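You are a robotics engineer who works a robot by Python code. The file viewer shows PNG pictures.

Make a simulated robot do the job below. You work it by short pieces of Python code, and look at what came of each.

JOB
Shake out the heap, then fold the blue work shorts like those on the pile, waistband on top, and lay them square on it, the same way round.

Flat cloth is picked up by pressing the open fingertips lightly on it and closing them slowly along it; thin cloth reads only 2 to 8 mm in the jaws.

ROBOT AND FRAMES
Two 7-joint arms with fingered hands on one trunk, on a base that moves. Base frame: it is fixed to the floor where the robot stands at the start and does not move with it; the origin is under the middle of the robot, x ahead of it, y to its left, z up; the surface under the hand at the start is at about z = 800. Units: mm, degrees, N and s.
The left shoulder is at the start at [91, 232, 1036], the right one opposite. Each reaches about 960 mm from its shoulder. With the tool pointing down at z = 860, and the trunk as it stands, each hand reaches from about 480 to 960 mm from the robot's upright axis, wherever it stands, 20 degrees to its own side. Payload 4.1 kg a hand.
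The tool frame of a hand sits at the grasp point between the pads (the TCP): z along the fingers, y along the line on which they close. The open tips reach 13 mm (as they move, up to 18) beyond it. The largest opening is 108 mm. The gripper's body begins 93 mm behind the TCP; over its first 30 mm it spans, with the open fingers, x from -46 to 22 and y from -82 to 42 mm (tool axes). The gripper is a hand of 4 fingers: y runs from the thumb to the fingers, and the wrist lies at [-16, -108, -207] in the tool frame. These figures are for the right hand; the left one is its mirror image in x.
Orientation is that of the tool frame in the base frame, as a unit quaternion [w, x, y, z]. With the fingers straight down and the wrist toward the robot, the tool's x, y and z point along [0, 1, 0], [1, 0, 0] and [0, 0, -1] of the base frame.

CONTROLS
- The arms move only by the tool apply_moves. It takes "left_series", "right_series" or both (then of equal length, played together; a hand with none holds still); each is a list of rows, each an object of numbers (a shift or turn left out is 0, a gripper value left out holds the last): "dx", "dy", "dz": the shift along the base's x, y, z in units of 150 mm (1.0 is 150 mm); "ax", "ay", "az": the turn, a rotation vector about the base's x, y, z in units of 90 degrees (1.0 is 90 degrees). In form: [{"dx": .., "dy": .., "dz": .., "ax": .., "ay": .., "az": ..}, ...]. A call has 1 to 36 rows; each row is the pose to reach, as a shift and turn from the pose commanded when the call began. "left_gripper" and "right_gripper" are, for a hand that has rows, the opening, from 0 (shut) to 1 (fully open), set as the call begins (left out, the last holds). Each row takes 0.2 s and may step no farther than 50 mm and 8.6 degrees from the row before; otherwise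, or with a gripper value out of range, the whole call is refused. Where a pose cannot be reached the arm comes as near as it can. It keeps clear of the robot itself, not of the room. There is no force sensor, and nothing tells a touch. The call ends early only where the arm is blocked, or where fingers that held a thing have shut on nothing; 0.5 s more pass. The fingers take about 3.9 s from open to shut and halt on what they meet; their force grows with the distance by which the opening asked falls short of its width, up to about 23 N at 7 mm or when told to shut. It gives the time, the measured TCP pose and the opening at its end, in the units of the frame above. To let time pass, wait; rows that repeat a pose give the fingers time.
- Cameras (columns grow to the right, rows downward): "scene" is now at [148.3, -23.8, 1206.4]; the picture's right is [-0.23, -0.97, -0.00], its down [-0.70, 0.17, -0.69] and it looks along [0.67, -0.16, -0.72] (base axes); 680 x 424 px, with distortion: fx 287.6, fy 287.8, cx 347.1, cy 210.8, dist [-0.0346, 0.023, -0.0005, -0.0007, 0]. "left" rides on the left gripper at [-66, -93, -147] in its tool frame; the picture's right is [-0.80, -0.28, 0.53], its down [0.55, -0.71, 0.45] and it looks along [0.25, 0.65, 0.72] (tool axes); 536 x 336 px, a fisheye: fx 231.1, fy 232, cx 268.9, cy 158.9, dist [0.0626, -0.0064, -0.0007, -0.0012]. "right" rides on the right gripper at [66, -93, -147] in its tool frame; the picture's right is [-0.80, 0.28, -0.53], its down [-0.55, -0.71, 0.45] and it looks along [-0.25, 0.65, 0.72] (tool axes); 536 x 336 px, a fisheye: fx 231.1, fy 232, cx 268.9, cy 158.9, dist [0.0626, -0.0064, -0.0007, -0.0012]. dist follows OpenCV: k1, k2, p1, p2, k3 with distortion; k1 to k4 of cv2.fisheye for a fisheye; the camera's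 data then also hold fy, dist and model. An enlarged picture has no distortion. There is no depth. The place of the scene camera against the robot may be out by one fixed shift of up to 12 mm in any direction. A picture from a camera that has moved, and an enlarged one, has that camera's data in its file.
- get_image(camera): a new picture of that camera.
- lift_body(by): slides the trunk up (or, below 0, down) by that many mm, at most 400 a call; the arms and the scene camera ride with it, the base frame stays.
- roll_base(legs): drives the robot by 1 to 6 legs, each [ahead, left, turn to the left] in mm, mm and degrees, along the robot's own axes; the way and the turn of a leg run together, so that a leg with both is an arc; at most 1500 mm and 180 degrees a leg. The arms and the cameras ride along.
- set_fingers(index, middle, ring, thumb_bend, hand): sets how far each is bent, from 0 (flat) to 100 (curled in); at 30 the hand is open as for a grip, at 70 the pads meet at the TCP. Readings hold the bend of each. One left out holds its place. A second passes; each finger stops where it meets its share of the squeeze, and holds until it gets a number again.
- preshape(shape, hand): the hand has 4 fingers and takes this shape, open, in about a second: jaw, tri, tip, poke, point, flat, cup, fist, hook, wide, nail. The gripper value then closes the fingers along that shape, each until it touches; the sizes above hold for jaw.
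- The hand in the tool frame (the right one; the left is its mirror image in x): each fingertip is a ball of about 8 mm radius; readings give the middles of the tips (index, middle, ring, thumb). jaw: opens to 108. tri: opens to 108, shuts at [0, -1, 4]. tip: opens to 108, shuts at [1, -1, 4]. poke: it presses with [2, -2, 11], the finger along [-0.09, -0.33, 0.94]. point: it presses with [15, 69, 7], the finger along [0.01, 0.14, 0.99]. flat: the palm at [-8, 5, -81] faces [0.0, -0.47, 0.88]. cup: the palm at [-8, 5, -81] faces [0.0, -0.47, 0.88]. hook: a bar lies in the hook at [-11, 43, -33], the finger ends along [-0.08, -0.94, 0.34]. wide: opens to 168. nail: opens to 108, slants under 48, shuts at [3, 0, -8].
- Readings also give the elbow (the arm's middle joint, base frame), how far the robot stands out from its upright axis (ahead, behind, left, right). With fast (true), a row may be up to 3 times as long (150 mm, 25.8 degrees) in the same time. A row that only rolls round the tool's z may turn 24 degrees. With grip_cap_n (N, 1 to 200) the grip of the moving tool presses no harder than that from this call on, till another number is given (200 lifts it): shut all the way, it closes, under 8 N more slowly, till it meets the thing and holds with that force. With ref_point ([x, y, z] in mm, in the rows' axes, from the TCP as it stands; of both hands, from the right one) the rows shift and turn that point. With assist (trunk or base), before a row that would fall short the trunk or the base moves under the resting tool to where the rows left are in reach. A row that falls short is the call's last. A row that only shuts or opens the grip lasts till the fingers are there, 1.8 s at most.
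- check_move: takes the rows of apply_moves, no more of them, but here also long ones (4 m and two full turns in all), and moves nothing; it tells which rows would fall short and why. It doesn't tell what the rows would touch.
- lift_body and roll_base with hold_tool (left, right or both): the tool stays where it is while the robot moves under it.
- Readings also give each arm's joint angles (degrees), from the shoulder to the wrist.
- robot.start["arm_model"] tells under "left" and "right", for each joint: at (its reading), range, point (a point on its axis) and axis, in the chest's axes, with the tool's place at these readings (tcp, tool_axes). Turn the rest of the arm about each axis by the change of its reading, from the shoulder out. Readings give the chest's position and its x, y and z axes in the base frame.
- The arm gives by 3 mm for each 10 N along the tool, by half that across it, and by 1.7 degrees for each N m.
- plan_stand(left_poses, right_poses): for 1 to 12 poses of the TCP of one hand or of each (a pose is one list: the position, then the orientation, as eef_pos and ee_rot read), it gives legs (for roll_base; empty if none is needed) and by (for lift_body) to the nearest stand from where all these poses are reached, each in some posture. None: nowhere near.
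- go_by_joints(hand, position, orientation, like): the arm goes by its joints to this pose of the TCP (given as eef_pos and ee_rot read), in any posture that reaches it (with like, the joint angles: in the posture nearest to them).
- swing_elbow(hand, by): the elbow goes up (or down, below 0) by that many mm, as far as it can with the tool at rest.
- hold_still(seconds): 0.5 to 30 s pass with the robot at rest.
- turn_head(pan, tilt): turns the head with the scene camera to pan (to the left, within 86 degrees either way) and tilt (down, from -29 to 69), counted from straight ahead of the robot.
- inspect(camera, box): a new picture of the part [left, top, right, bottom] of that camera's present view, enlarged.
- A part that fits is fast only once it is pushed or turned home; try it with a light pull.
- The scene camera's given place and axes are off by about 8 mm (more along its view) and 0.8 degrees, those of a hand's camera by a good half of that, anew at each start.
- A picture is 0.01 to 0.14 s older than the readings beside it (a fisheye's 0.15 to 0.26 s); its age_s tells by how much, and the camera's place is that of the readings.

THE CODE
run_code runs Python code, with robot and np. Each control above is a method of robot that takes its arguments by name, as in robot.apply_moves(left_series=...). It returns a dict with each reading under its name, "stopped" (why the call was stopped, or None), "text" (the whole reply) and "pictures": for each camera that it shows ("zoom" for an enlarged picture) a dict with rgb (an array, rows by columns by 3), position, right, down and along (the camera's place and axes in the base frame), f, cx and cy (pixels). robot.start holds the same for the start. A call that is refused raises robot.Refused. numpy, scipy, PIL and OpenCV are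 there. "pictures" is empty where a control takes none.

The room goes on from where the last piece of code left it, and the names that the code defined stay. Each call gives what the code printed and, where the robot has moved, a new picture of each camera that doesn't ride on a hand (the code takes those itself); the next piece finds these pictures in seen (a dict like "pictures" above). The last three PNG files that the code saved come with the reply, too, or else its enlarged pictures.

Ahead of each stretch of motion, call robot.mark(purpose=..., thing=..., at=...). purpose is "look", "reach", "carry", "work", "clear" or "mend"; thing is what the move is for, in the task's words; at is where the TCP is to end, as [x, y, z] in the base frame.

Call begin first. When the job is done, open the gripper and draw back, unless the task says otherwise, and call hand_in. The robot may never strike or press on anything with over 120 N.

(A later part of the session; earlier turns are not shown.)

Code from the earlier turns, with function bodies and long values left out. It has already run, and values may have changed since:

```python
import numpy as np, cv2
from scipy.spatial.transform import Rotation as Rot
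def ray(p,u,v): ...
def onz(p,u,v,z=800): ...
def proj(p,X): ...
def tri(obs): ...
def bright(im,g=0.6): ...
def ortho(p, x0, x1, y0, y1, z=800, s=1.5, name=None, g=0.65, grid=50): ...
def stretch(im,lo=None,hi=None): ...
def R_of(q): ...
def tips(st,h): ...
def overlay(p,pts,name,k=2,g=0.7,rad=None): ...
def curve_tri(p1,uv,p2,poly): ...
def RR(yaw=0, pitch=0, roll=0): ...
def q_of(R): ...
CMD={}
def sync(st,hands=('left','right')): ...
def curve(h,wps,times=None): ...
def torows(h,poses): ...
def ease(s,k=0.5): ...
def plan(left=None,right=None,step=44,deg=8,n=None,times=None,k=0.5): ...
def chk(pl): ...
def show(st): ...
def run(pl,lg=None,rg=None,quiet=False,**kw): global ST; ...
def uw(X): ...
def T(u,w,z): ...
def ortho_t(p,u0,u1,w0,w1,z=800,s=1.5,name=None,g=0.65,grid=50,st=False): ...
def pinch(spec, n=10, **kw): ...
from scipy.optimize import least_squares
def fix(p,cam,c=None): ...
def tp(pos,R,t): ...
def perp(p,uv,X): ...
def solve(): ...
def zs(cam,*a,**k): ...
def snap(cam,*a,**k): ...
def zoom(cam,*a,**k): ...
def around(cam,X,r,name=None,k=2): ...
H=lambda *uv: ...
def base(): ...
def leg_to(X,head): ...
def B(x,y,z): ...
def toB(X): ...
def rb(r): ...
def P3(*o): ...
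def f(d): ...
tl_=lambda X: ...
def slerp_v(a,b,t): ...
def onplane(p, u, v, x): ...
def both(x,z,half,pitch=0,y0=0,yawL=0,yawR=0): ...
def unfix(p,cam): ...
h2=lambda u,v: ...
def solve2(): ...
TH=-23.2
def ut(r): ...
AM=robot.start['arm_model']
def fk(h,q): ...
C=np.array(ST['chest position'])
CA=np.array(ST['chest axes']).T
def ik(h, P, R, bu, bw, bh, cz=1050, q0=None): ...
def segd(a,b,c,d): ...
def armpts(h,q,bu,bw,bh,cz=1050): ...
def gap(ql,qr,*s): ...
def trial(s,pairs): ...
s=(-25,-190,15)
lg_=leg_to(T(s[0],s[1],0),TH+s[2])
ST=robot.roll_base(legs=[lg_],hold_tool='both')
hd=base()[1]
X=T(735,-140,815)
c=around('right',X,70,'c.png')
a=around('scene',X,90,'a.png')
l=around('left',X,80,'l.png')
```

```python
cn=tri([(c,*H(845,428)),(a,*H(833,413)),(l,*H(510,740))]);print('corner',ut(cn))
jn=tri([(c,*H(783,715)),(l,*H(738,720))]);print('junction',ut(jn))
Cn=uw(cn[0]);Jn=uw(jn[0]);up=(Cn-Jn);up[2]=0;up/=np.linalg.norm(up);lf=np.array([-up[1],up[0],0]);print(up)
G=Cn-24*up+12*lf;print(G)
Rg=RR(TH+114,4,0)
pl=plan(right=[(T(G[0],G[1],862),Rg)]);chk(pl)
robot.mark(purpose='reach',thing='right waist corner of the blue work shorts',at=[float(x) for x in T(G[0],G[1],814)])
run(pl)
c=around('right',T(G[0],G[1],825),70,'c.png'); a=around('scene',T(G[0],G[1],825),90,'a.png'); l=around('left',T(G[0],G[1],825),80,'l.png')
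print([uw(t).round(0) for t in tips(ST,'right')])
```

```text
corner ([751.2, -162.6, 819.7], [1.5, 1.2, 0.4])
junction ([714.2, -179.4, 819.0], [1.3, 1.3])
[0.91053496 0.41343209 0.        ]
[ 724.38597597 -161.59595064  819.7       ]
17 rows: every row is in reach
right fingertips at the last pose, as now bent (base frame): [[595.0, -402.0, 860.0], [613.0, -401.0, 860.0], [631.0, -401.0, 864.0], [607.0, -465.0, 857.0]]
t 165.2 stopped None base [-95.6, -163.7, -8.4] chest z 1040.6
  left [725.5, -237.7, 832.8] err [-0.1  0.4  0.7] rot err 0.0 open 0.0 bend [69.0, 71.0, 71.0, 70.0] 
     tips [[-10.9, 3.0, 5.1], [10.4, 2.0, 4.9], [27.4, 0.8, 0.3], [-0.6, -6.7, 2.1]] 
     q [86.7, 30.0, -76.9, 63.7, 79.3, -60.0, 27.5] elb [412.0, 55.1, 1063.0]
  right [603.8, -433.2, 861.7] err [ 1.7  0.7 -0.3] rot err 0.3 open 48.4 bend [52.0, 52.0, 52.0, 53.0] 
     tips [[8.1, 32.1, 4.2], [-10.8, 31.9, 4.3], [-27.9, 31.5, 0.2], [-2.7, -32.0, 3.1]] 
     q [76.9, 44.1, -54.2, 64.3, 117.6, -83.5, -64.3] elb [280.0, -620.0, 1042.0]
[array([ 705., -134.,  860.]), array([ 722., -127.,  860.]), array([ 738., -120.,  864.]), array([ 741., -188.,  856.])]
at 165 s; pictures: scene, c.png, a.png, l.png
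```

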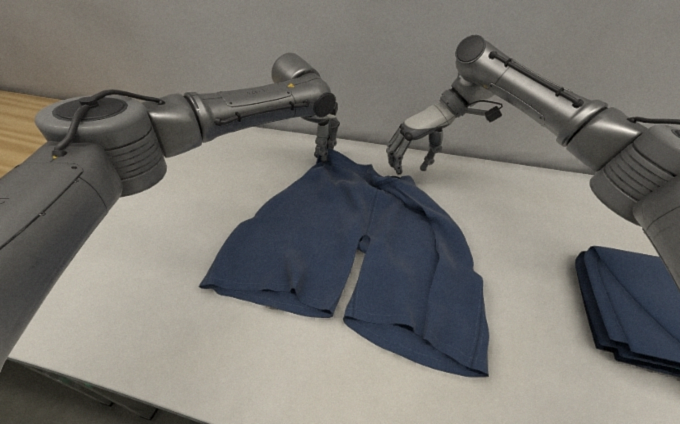

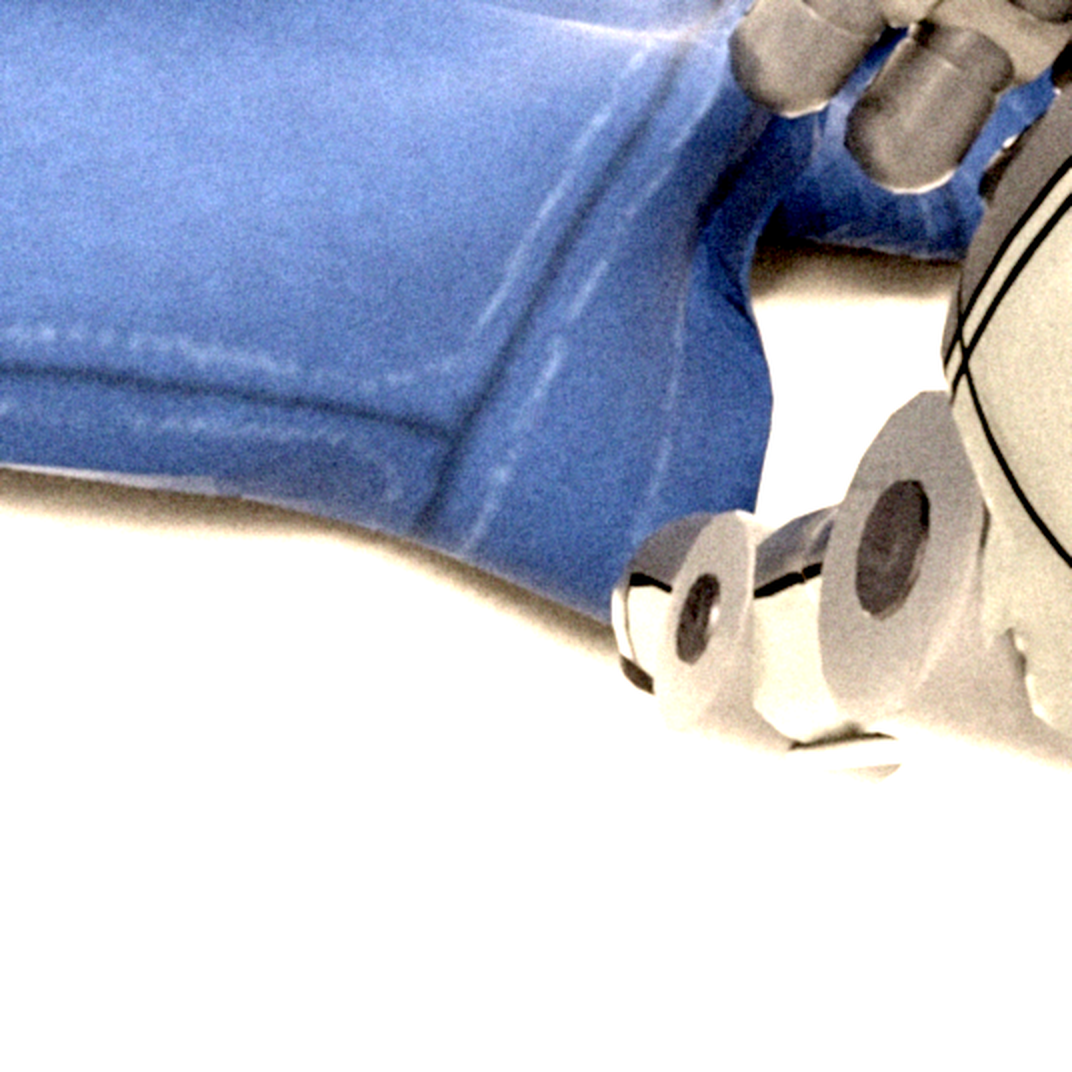

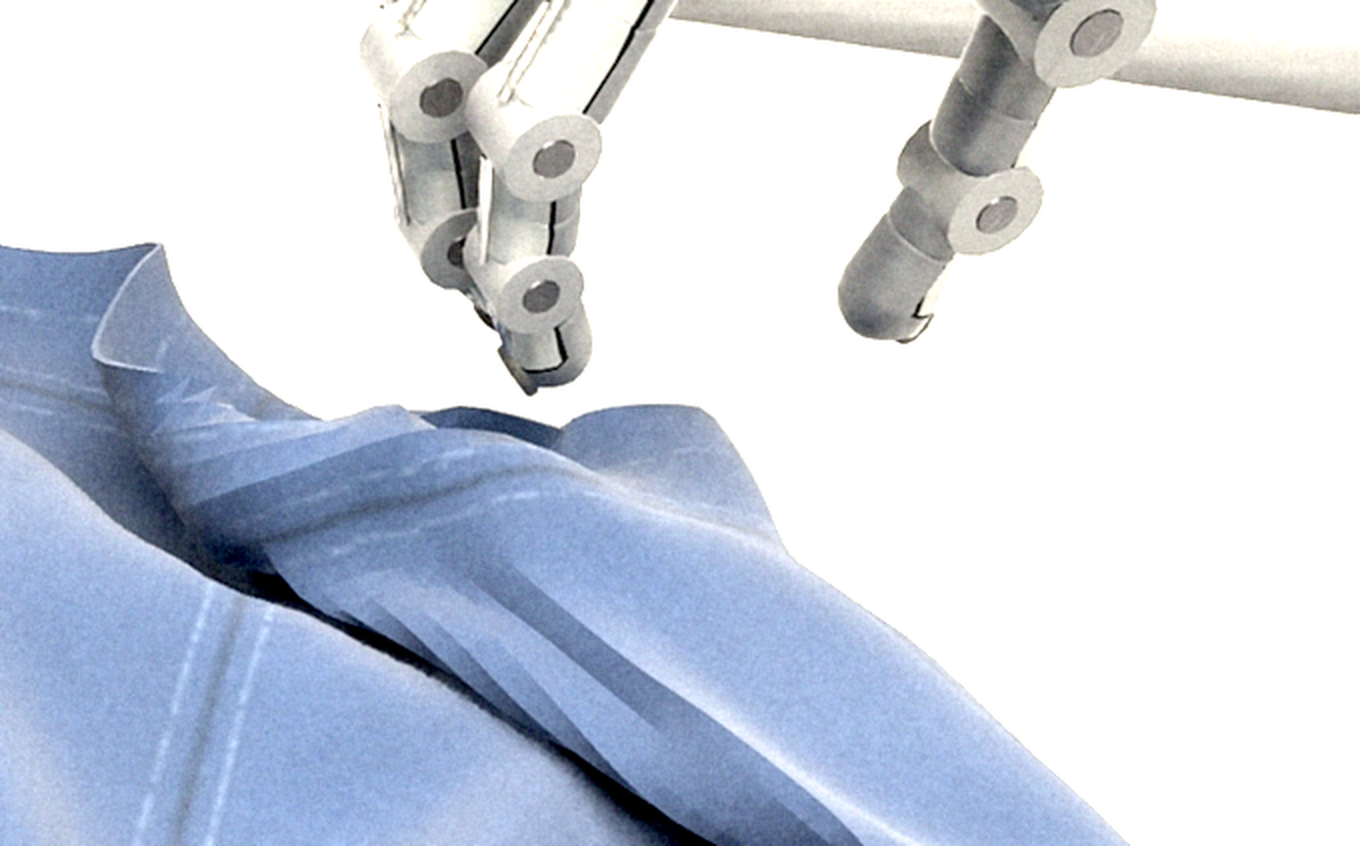

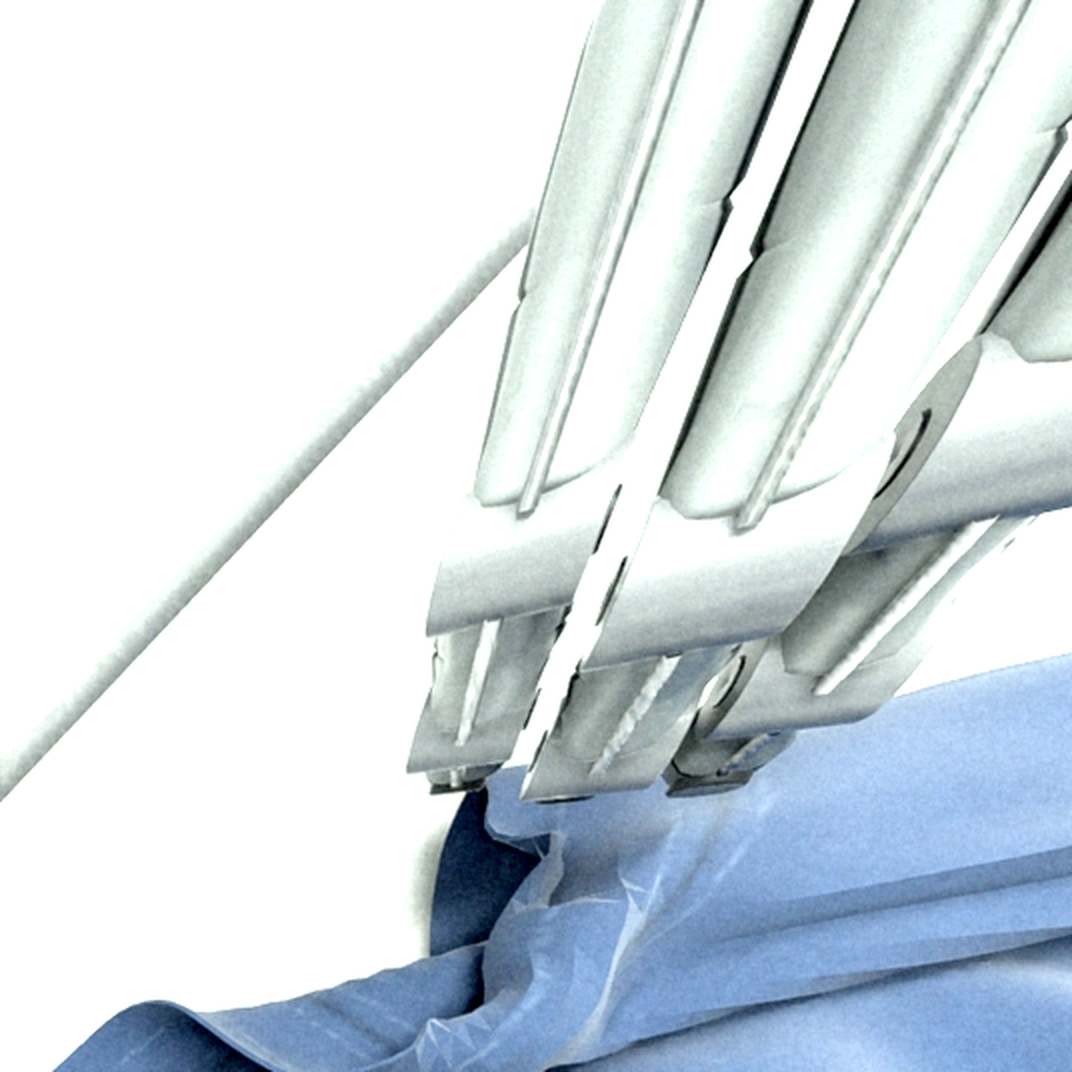

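```python
G=Cn-33*up+9*lf
run(plan(right=[(T(G[0],G[1],814.5),Rg)],step=18))
c=around('right',T(G[0],G[1],815),70,'c0.png')
pinch({'right':(10,814)},n=10)
c=around('right',T(G[0],G[1],820),70,'c.png'); a=around('scene',T(G[0],G[1],825),90,'a.png')
print([uw(t).round(0) for t in tips(ST,'right')])
```

```text
t 166.4 stopped None base [-95.6, -163.7, -8.4] chest z 1043.1
  left [725.2, -237.7, 833.0] err [-0.4  0.4  0.9] rot err 0.0 open 0.0 bend [69.0, 71.0, 71.0, 70.0] 
     tips [[-10.9, 3.0, 5.1], [10.4, 2.0, 4.9], [27.4, 0.8, 0.3], [-0.6, -6.7, 2.1]] 
     q [86.5, 29.9, -77.0, 63.6, 79.2, -59.9, 27.5] elb [412.0, 54.0, 1064.0]
  right [594.6, -437.4, 815.5] err [ 1.4 -0.3  1. ] rot err 0.3 open 48.4 bend [52.0, 52.0, 52.0, 53.0] 
     tips [[8.1, 32.1, 4.2], [-10.8, 31.9, 4.3], [-27.9, 31.5, 0.2], [-2.7, -32.0, 3.1]] 
     q [72.6, 44.6, -55.2, 67.0, 116.5, -79.8, -66.0] elb [271.0, -629.0, 1019.0]
t 169.1 stopped None base [-95.6, -163.7, -8.4] chest z 1043.0
  left [725.4, -237.9, 833.3] err [-0.2  0.2  1.2] rot err 0.1 open 0.0 bend [69.0, 71.0, 71.0, 70.0] 
     tips [[-10.9, 3.0, 5.1], [10.4, 2.0, 4.9], [27.4, 0.8, 0.3], [-0.6, -6.7, 2.1]] 
     q [86.5, 29.7, -77.0, 63.2, 79.3, -59.8, 27.3] elb [412.0, 53.0, 1063.0]
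  right [594.7, -425.4, 817.1] err [1.6 1.7 3.1] rot err 0.4 open 0.0 bend [70.0, 70.0, 72.0, 70.0] 
     tips [[8.8, 2.7, 3.8], [-8.7, 3.6, 5.8], [-27.4, 0.0, 1.7], [0.1, -13.7, 3.7]] 
     q [72.7, 43.9, -55.2, 67.7, 116.2, -79.3, -65.0] elb [274.0, -626.0, 1018.0]
[array([ 705., -158.,  814.]), array([ 720., -150.,  812.]), array([ 739., -145.,  815.]), array([ 720., -169.,  812.])]
at 170 s; pictures: scene, c0.png, c.png, a.png
```

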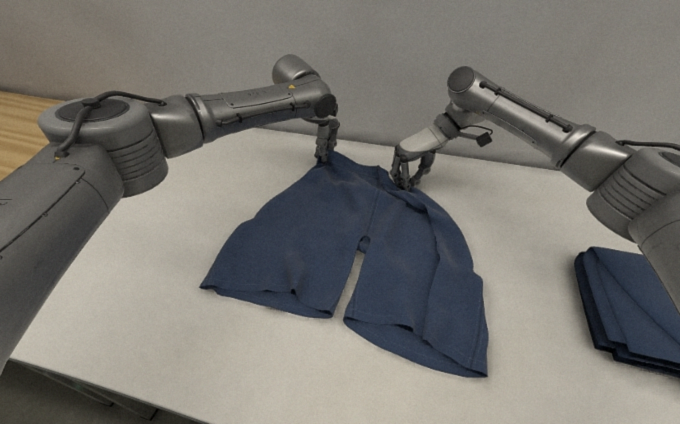

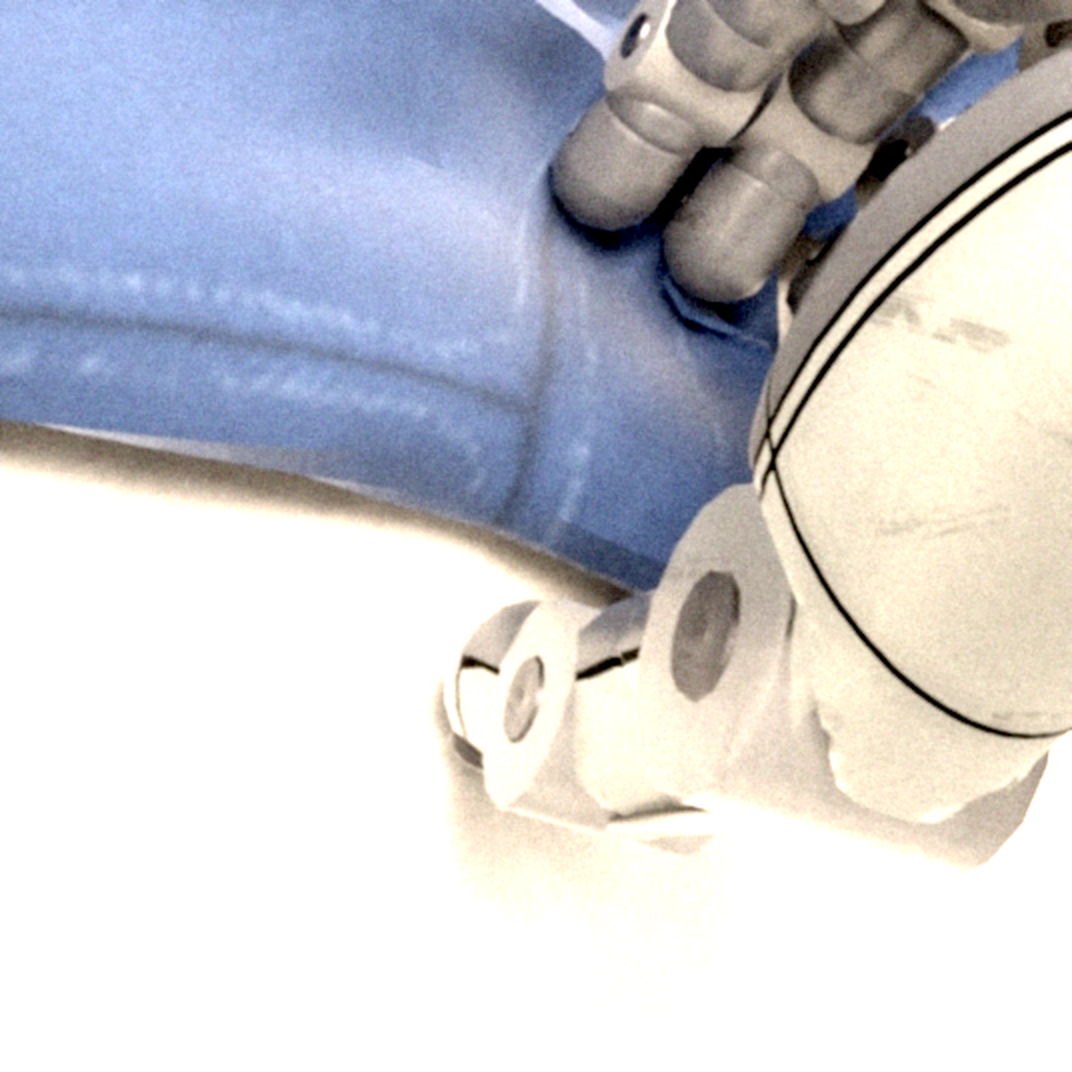

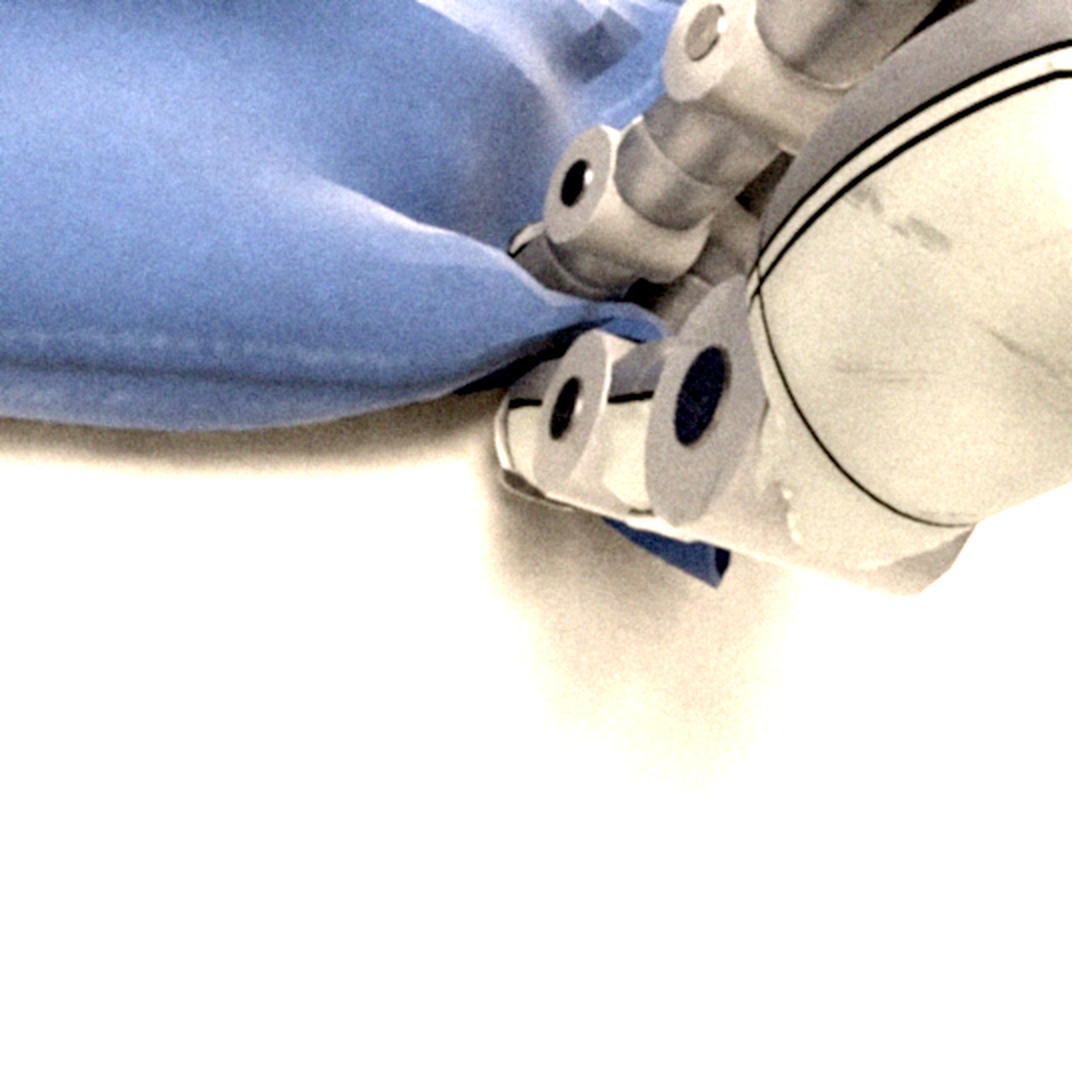

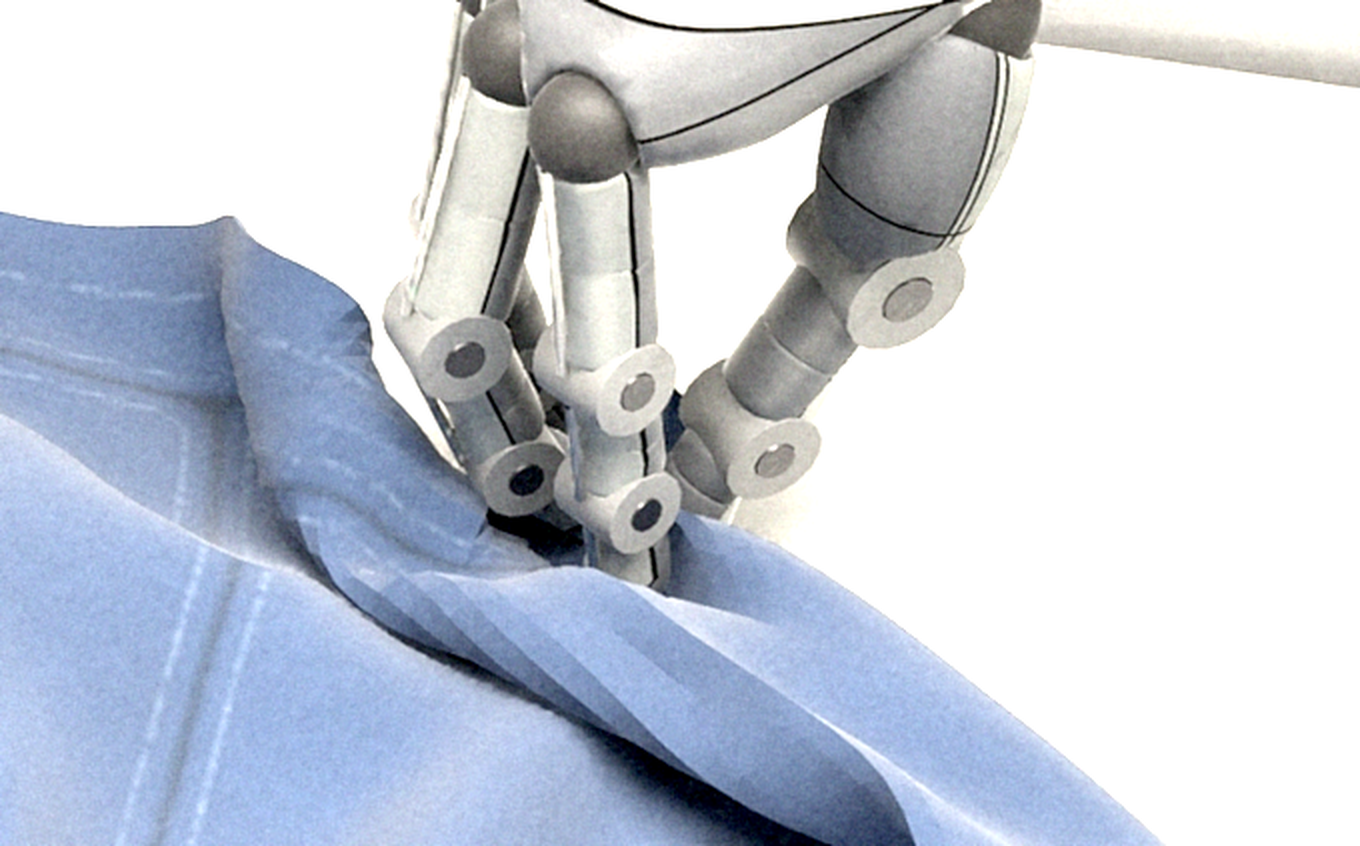

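```python
robot.mark(purpose='work',thing='waistband of the blue work shorts',at=[float(x) for x in T(765,-250,838)])
pl=plan(right=[(T(725,-178,836),RR(TH+108,4)),(T(765,-250,838),RR(TH+90,4))],step=22)
run(pl)
zf=zs('scene',[180,120,520,400],'s.png'); ortho_t(zf,230,880,-400,300,z=808,s=1.6,name='a.png',st=True)
c=snap('right','c.png',2)
```

```text
t 171.4 stopped None base [-95.6, -163.7, -8.4] chest z 1043.2
  left [725.6, -238.6, 833.1] err [ 0.  -0.5  1. ] rot err 0.0 open 0.0 bend [69.0, 71.0, 71.0, 70.0] 
     tips [[-10.9, 3.0, 5.1], [10.4, 2.0, 4.9], [27.4, 0.8, 0.3], [-0.6, -6.7, 2.1]] 
     q [86.5, 29.8, -77.0, 63.4, 79.3, -59.8, 27.4] elb [412.0, 53.0, 1064.0]
  right [605.8, -531.8, 838.2] err [ 1.1 -0.7  0.2] rot err 0.4 open 0.0 bend [69.0, 71.0, 72.0, 70.0] 
     tips [[10.1, 4.1, 5.6], [-10.0, 4.4, 3.9], [-27.4, 0.0, 1.7], [1.2, -7.6, 3.9]] 
     q [70.2, 55.4, -55.0, 72.0, 113.7, -69.1, -49.9] elb [226.0, -685.0, 1035.0]
at 172 s; pictures: scene, s.png, a.png, c.png
```

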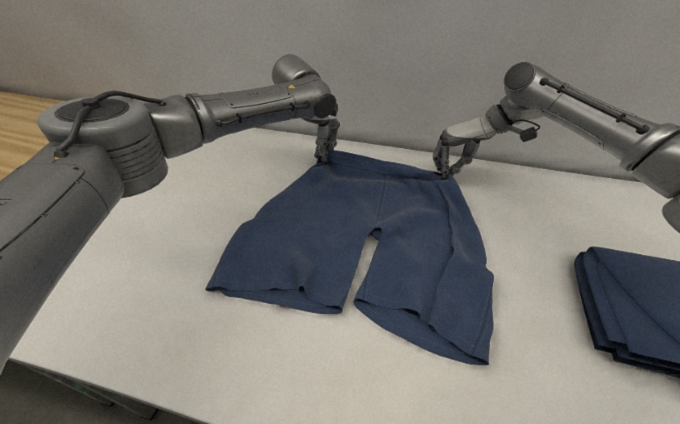

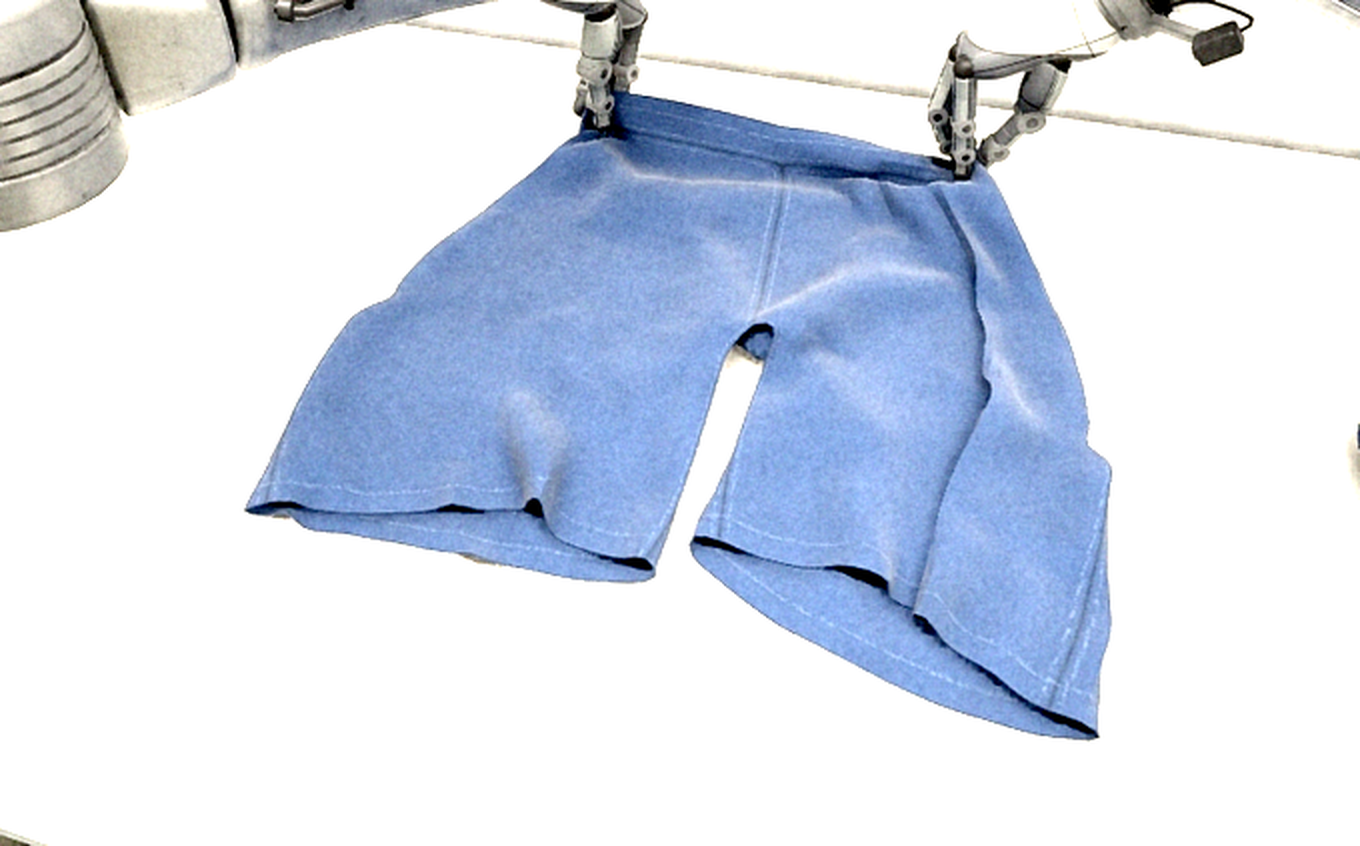

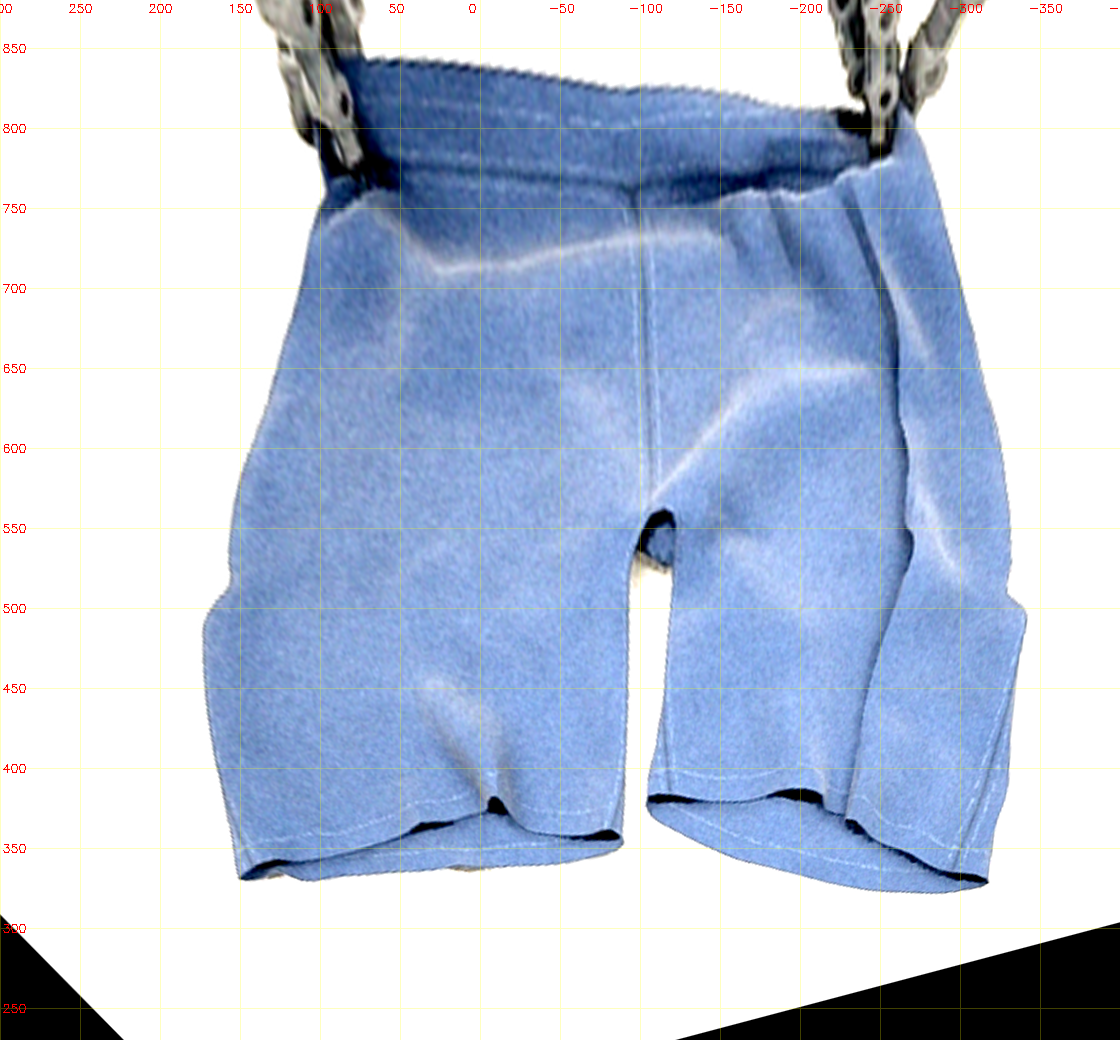

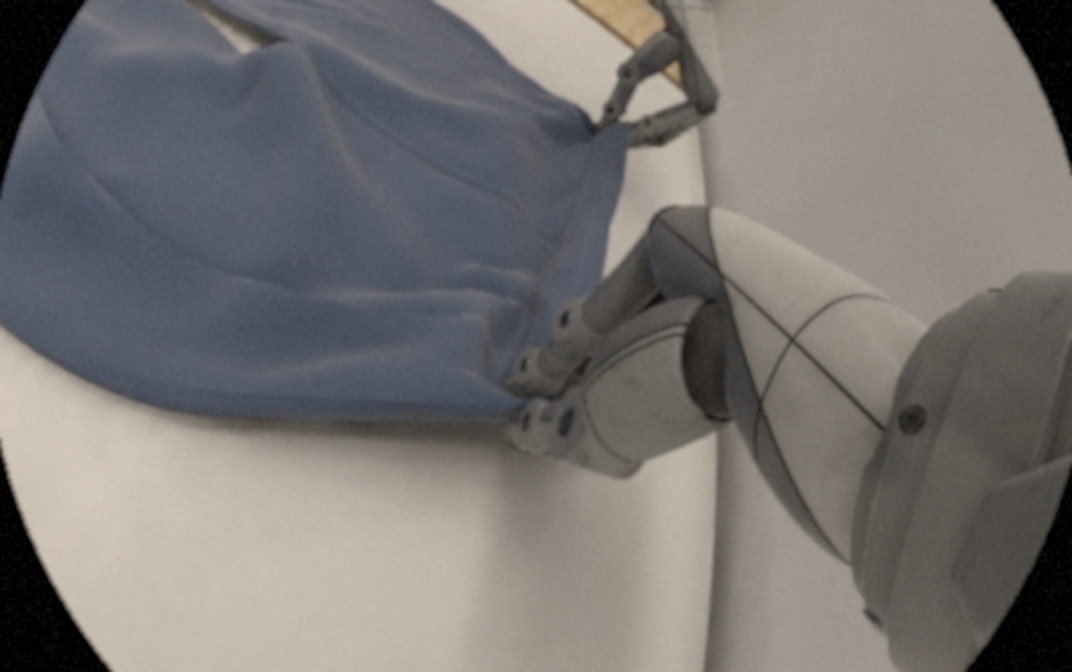

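```python
run(plan(right=[(T(767,-270,838),RR(TH+90,4))],step=10))
zf=zs('scene',[180,120,520,400],'s.png'); ortho_t(zf,230,880,-400,300,z=808,s=1.6,name='a.png',st=True)
c=snap('left','c.png',2)
```

```text
t 172.6 stopped None base [-95.6, -163.7, -8.4] chest z 1043.2
  left [725.2, -239.5, 832.9] err [-0.4 -1.4  0.8] rot err 0.0 open 0.0 bend [69.0, 71.0, 71.0, 70.0] 
     tips [[-10.9, 3.0, 5.1], [10.4, 2.0, 4.9], [27.4, 0.8, 0.3], [-0.6, -6.7, 2.1]] 
     q [86.6, 29.7, -77.0, 63.4, 79.2, -59.8, 27.5] elb [412.0, 53.0, 1064.0]
  right [600.4, -549.5, 837.6] err [ 1.8  0.8 -0.4] rot err 0.5 open 0.0 bend [68.0, 71.0, 71.0, 70.0] 
     tips [[10.1, 4.1, 5.6], [-10.1, 4.1, 4.2], [-27.4, 0.0, 1.7], [1.2, -7.6, 3.9]] 
     q [69.3, 56.5, -54.0, 71.2, 114.4, -70.4, -51.8] elb [219.0, -691.0, 1034.0]
at 173 s; pictures: scene, s.png, a.png, c.png
```

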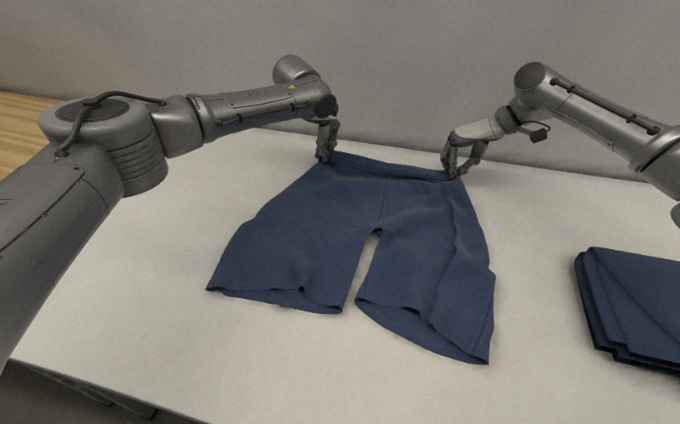

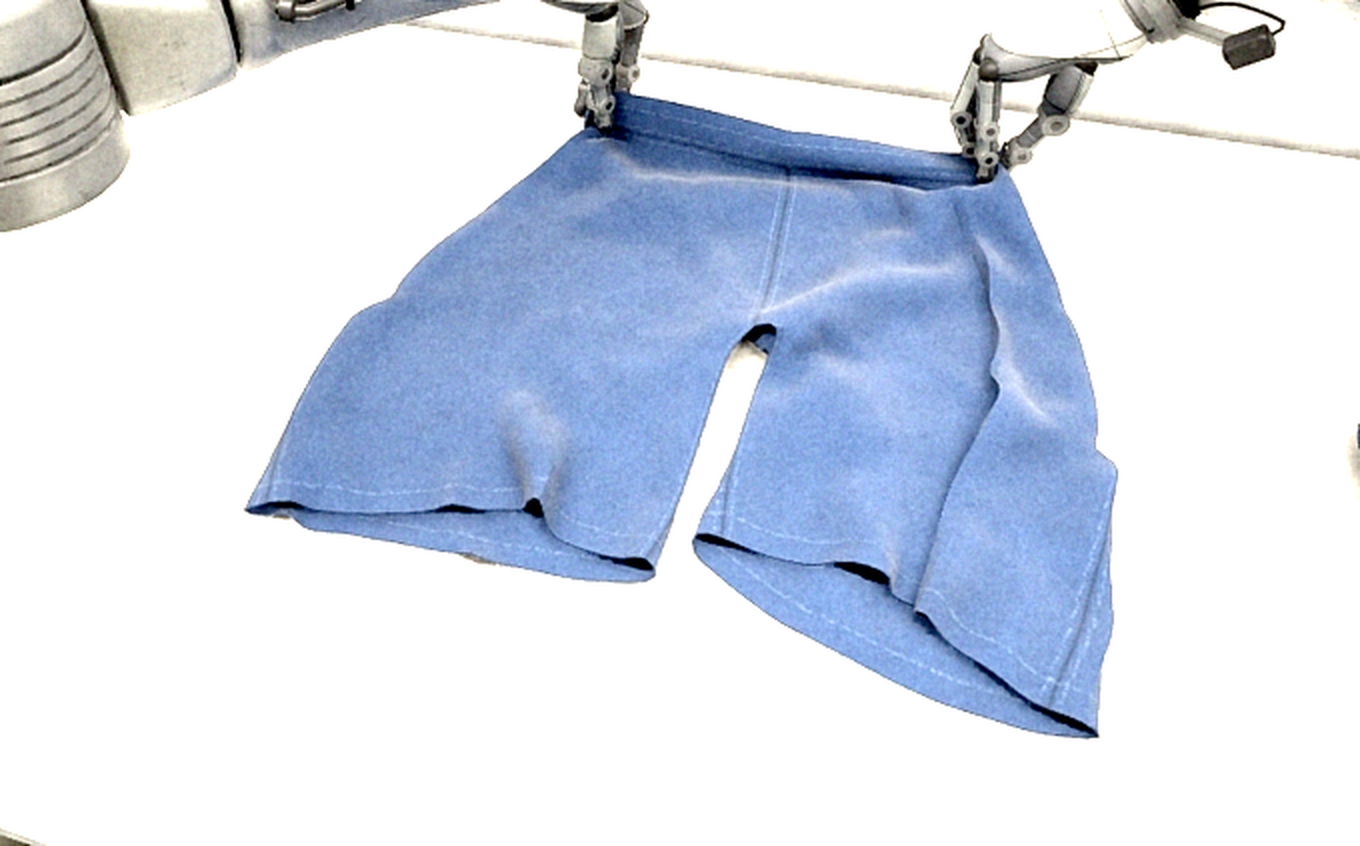

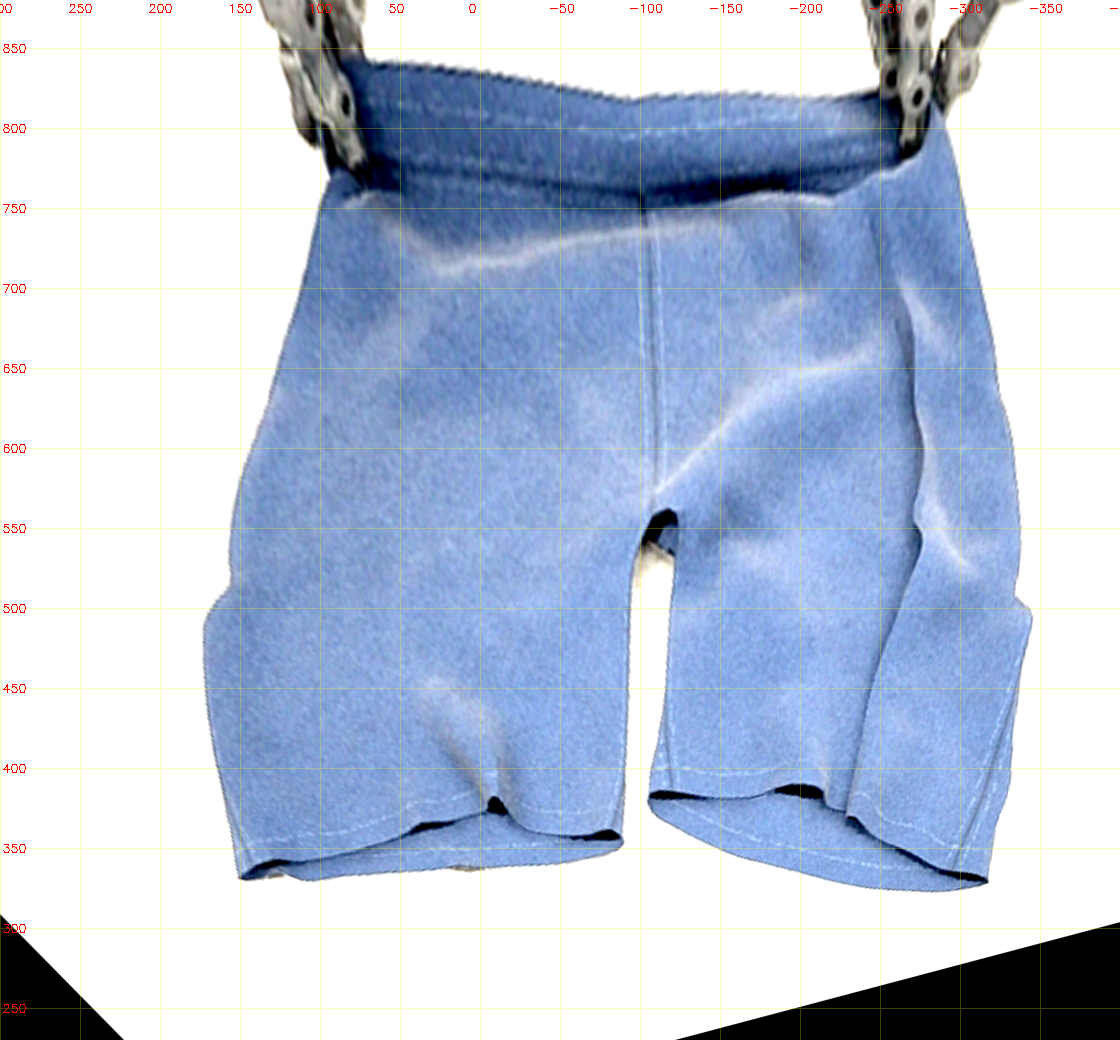

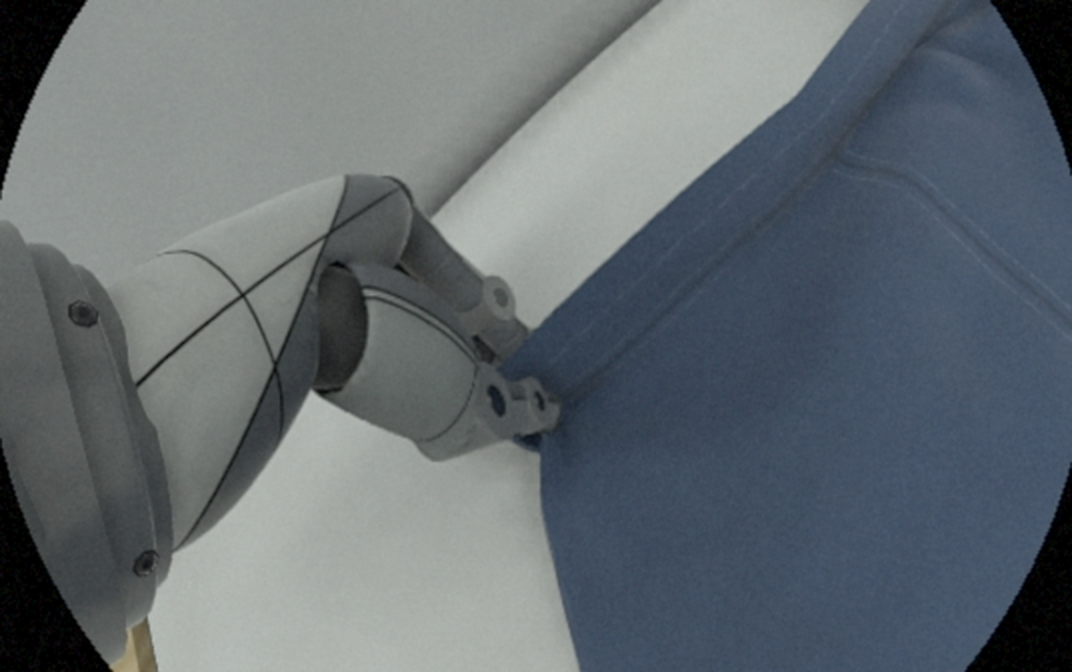

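```python
pL,RL=CMD['left'];print(uw(pL))
robot.mark(purpose='clear',thing='left waist corner of the blue work shorts',at=[float(x) for x in T(790,125,850)])
p1=T(764,67,820)
pl=plan(left=[(p1,RL)],n=2)
run(pl,quiet=True)
# open while easing out to the left and away, so that the band falls flat
rows=[(T(764+du,67+dw,820+dz),RL) for du,dw,dz in [(0,0,0),(3,0,0),(7,1,0),(11,4,1),(15,12,2),(19,26,4),(22,44,8),(24,60,18),(22,70,40)]]
run({'left':rows},lg=0.48)
zf=zs('scene',[180,120,520,400],'s.png'); ortho_t(zf,230,880,-400,300,z=808,s=1.6,name='a.png',st=True)
c=snap('left','c.png',2)
```

```text
[760.7  67.  832.1]
t 176.6 stopped None base [-95.6, -163.7, -8.4] chest z 1043.2
  left [777.7, -184.3, 860.0] err [ 1.3 -0.6  0. ] rot err 0.0 open 52.2 bend [51.0, 51.0, 51.0, 51.0] 
     tips [[-9.2, 34.0, 4.1], [9.9, 33.4, 4.9], [28.2, 34.2, 0.8], [2.8, -33.7, 3.3]] 
     q [88.1, 27.0, -72.0, 45.0, 85.5, -62.6, 9.5] elb [412.0, 32.0, 1072.0]
  right [600.5, -550.9, 837.1] err [ 1.9 -0.6 -0.9] rot err 0.3 open 0.0 bend [68.0, 71.0, 72.0, 70.0] 
     tips [[10.1, 4.1, 5.6], [-11.1, 4.0, 4.6], [-27.4, 0.0, 1.7], [0.7, -7.7, 4.3]] 
     q [69.3, 56.6, -54.1, 71.1, 114.3, -70.4, -51.9] elb [219.0, -691.0, 1034.0]
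at 177 s; pictures: scene, s.png, a.png, c.png
```

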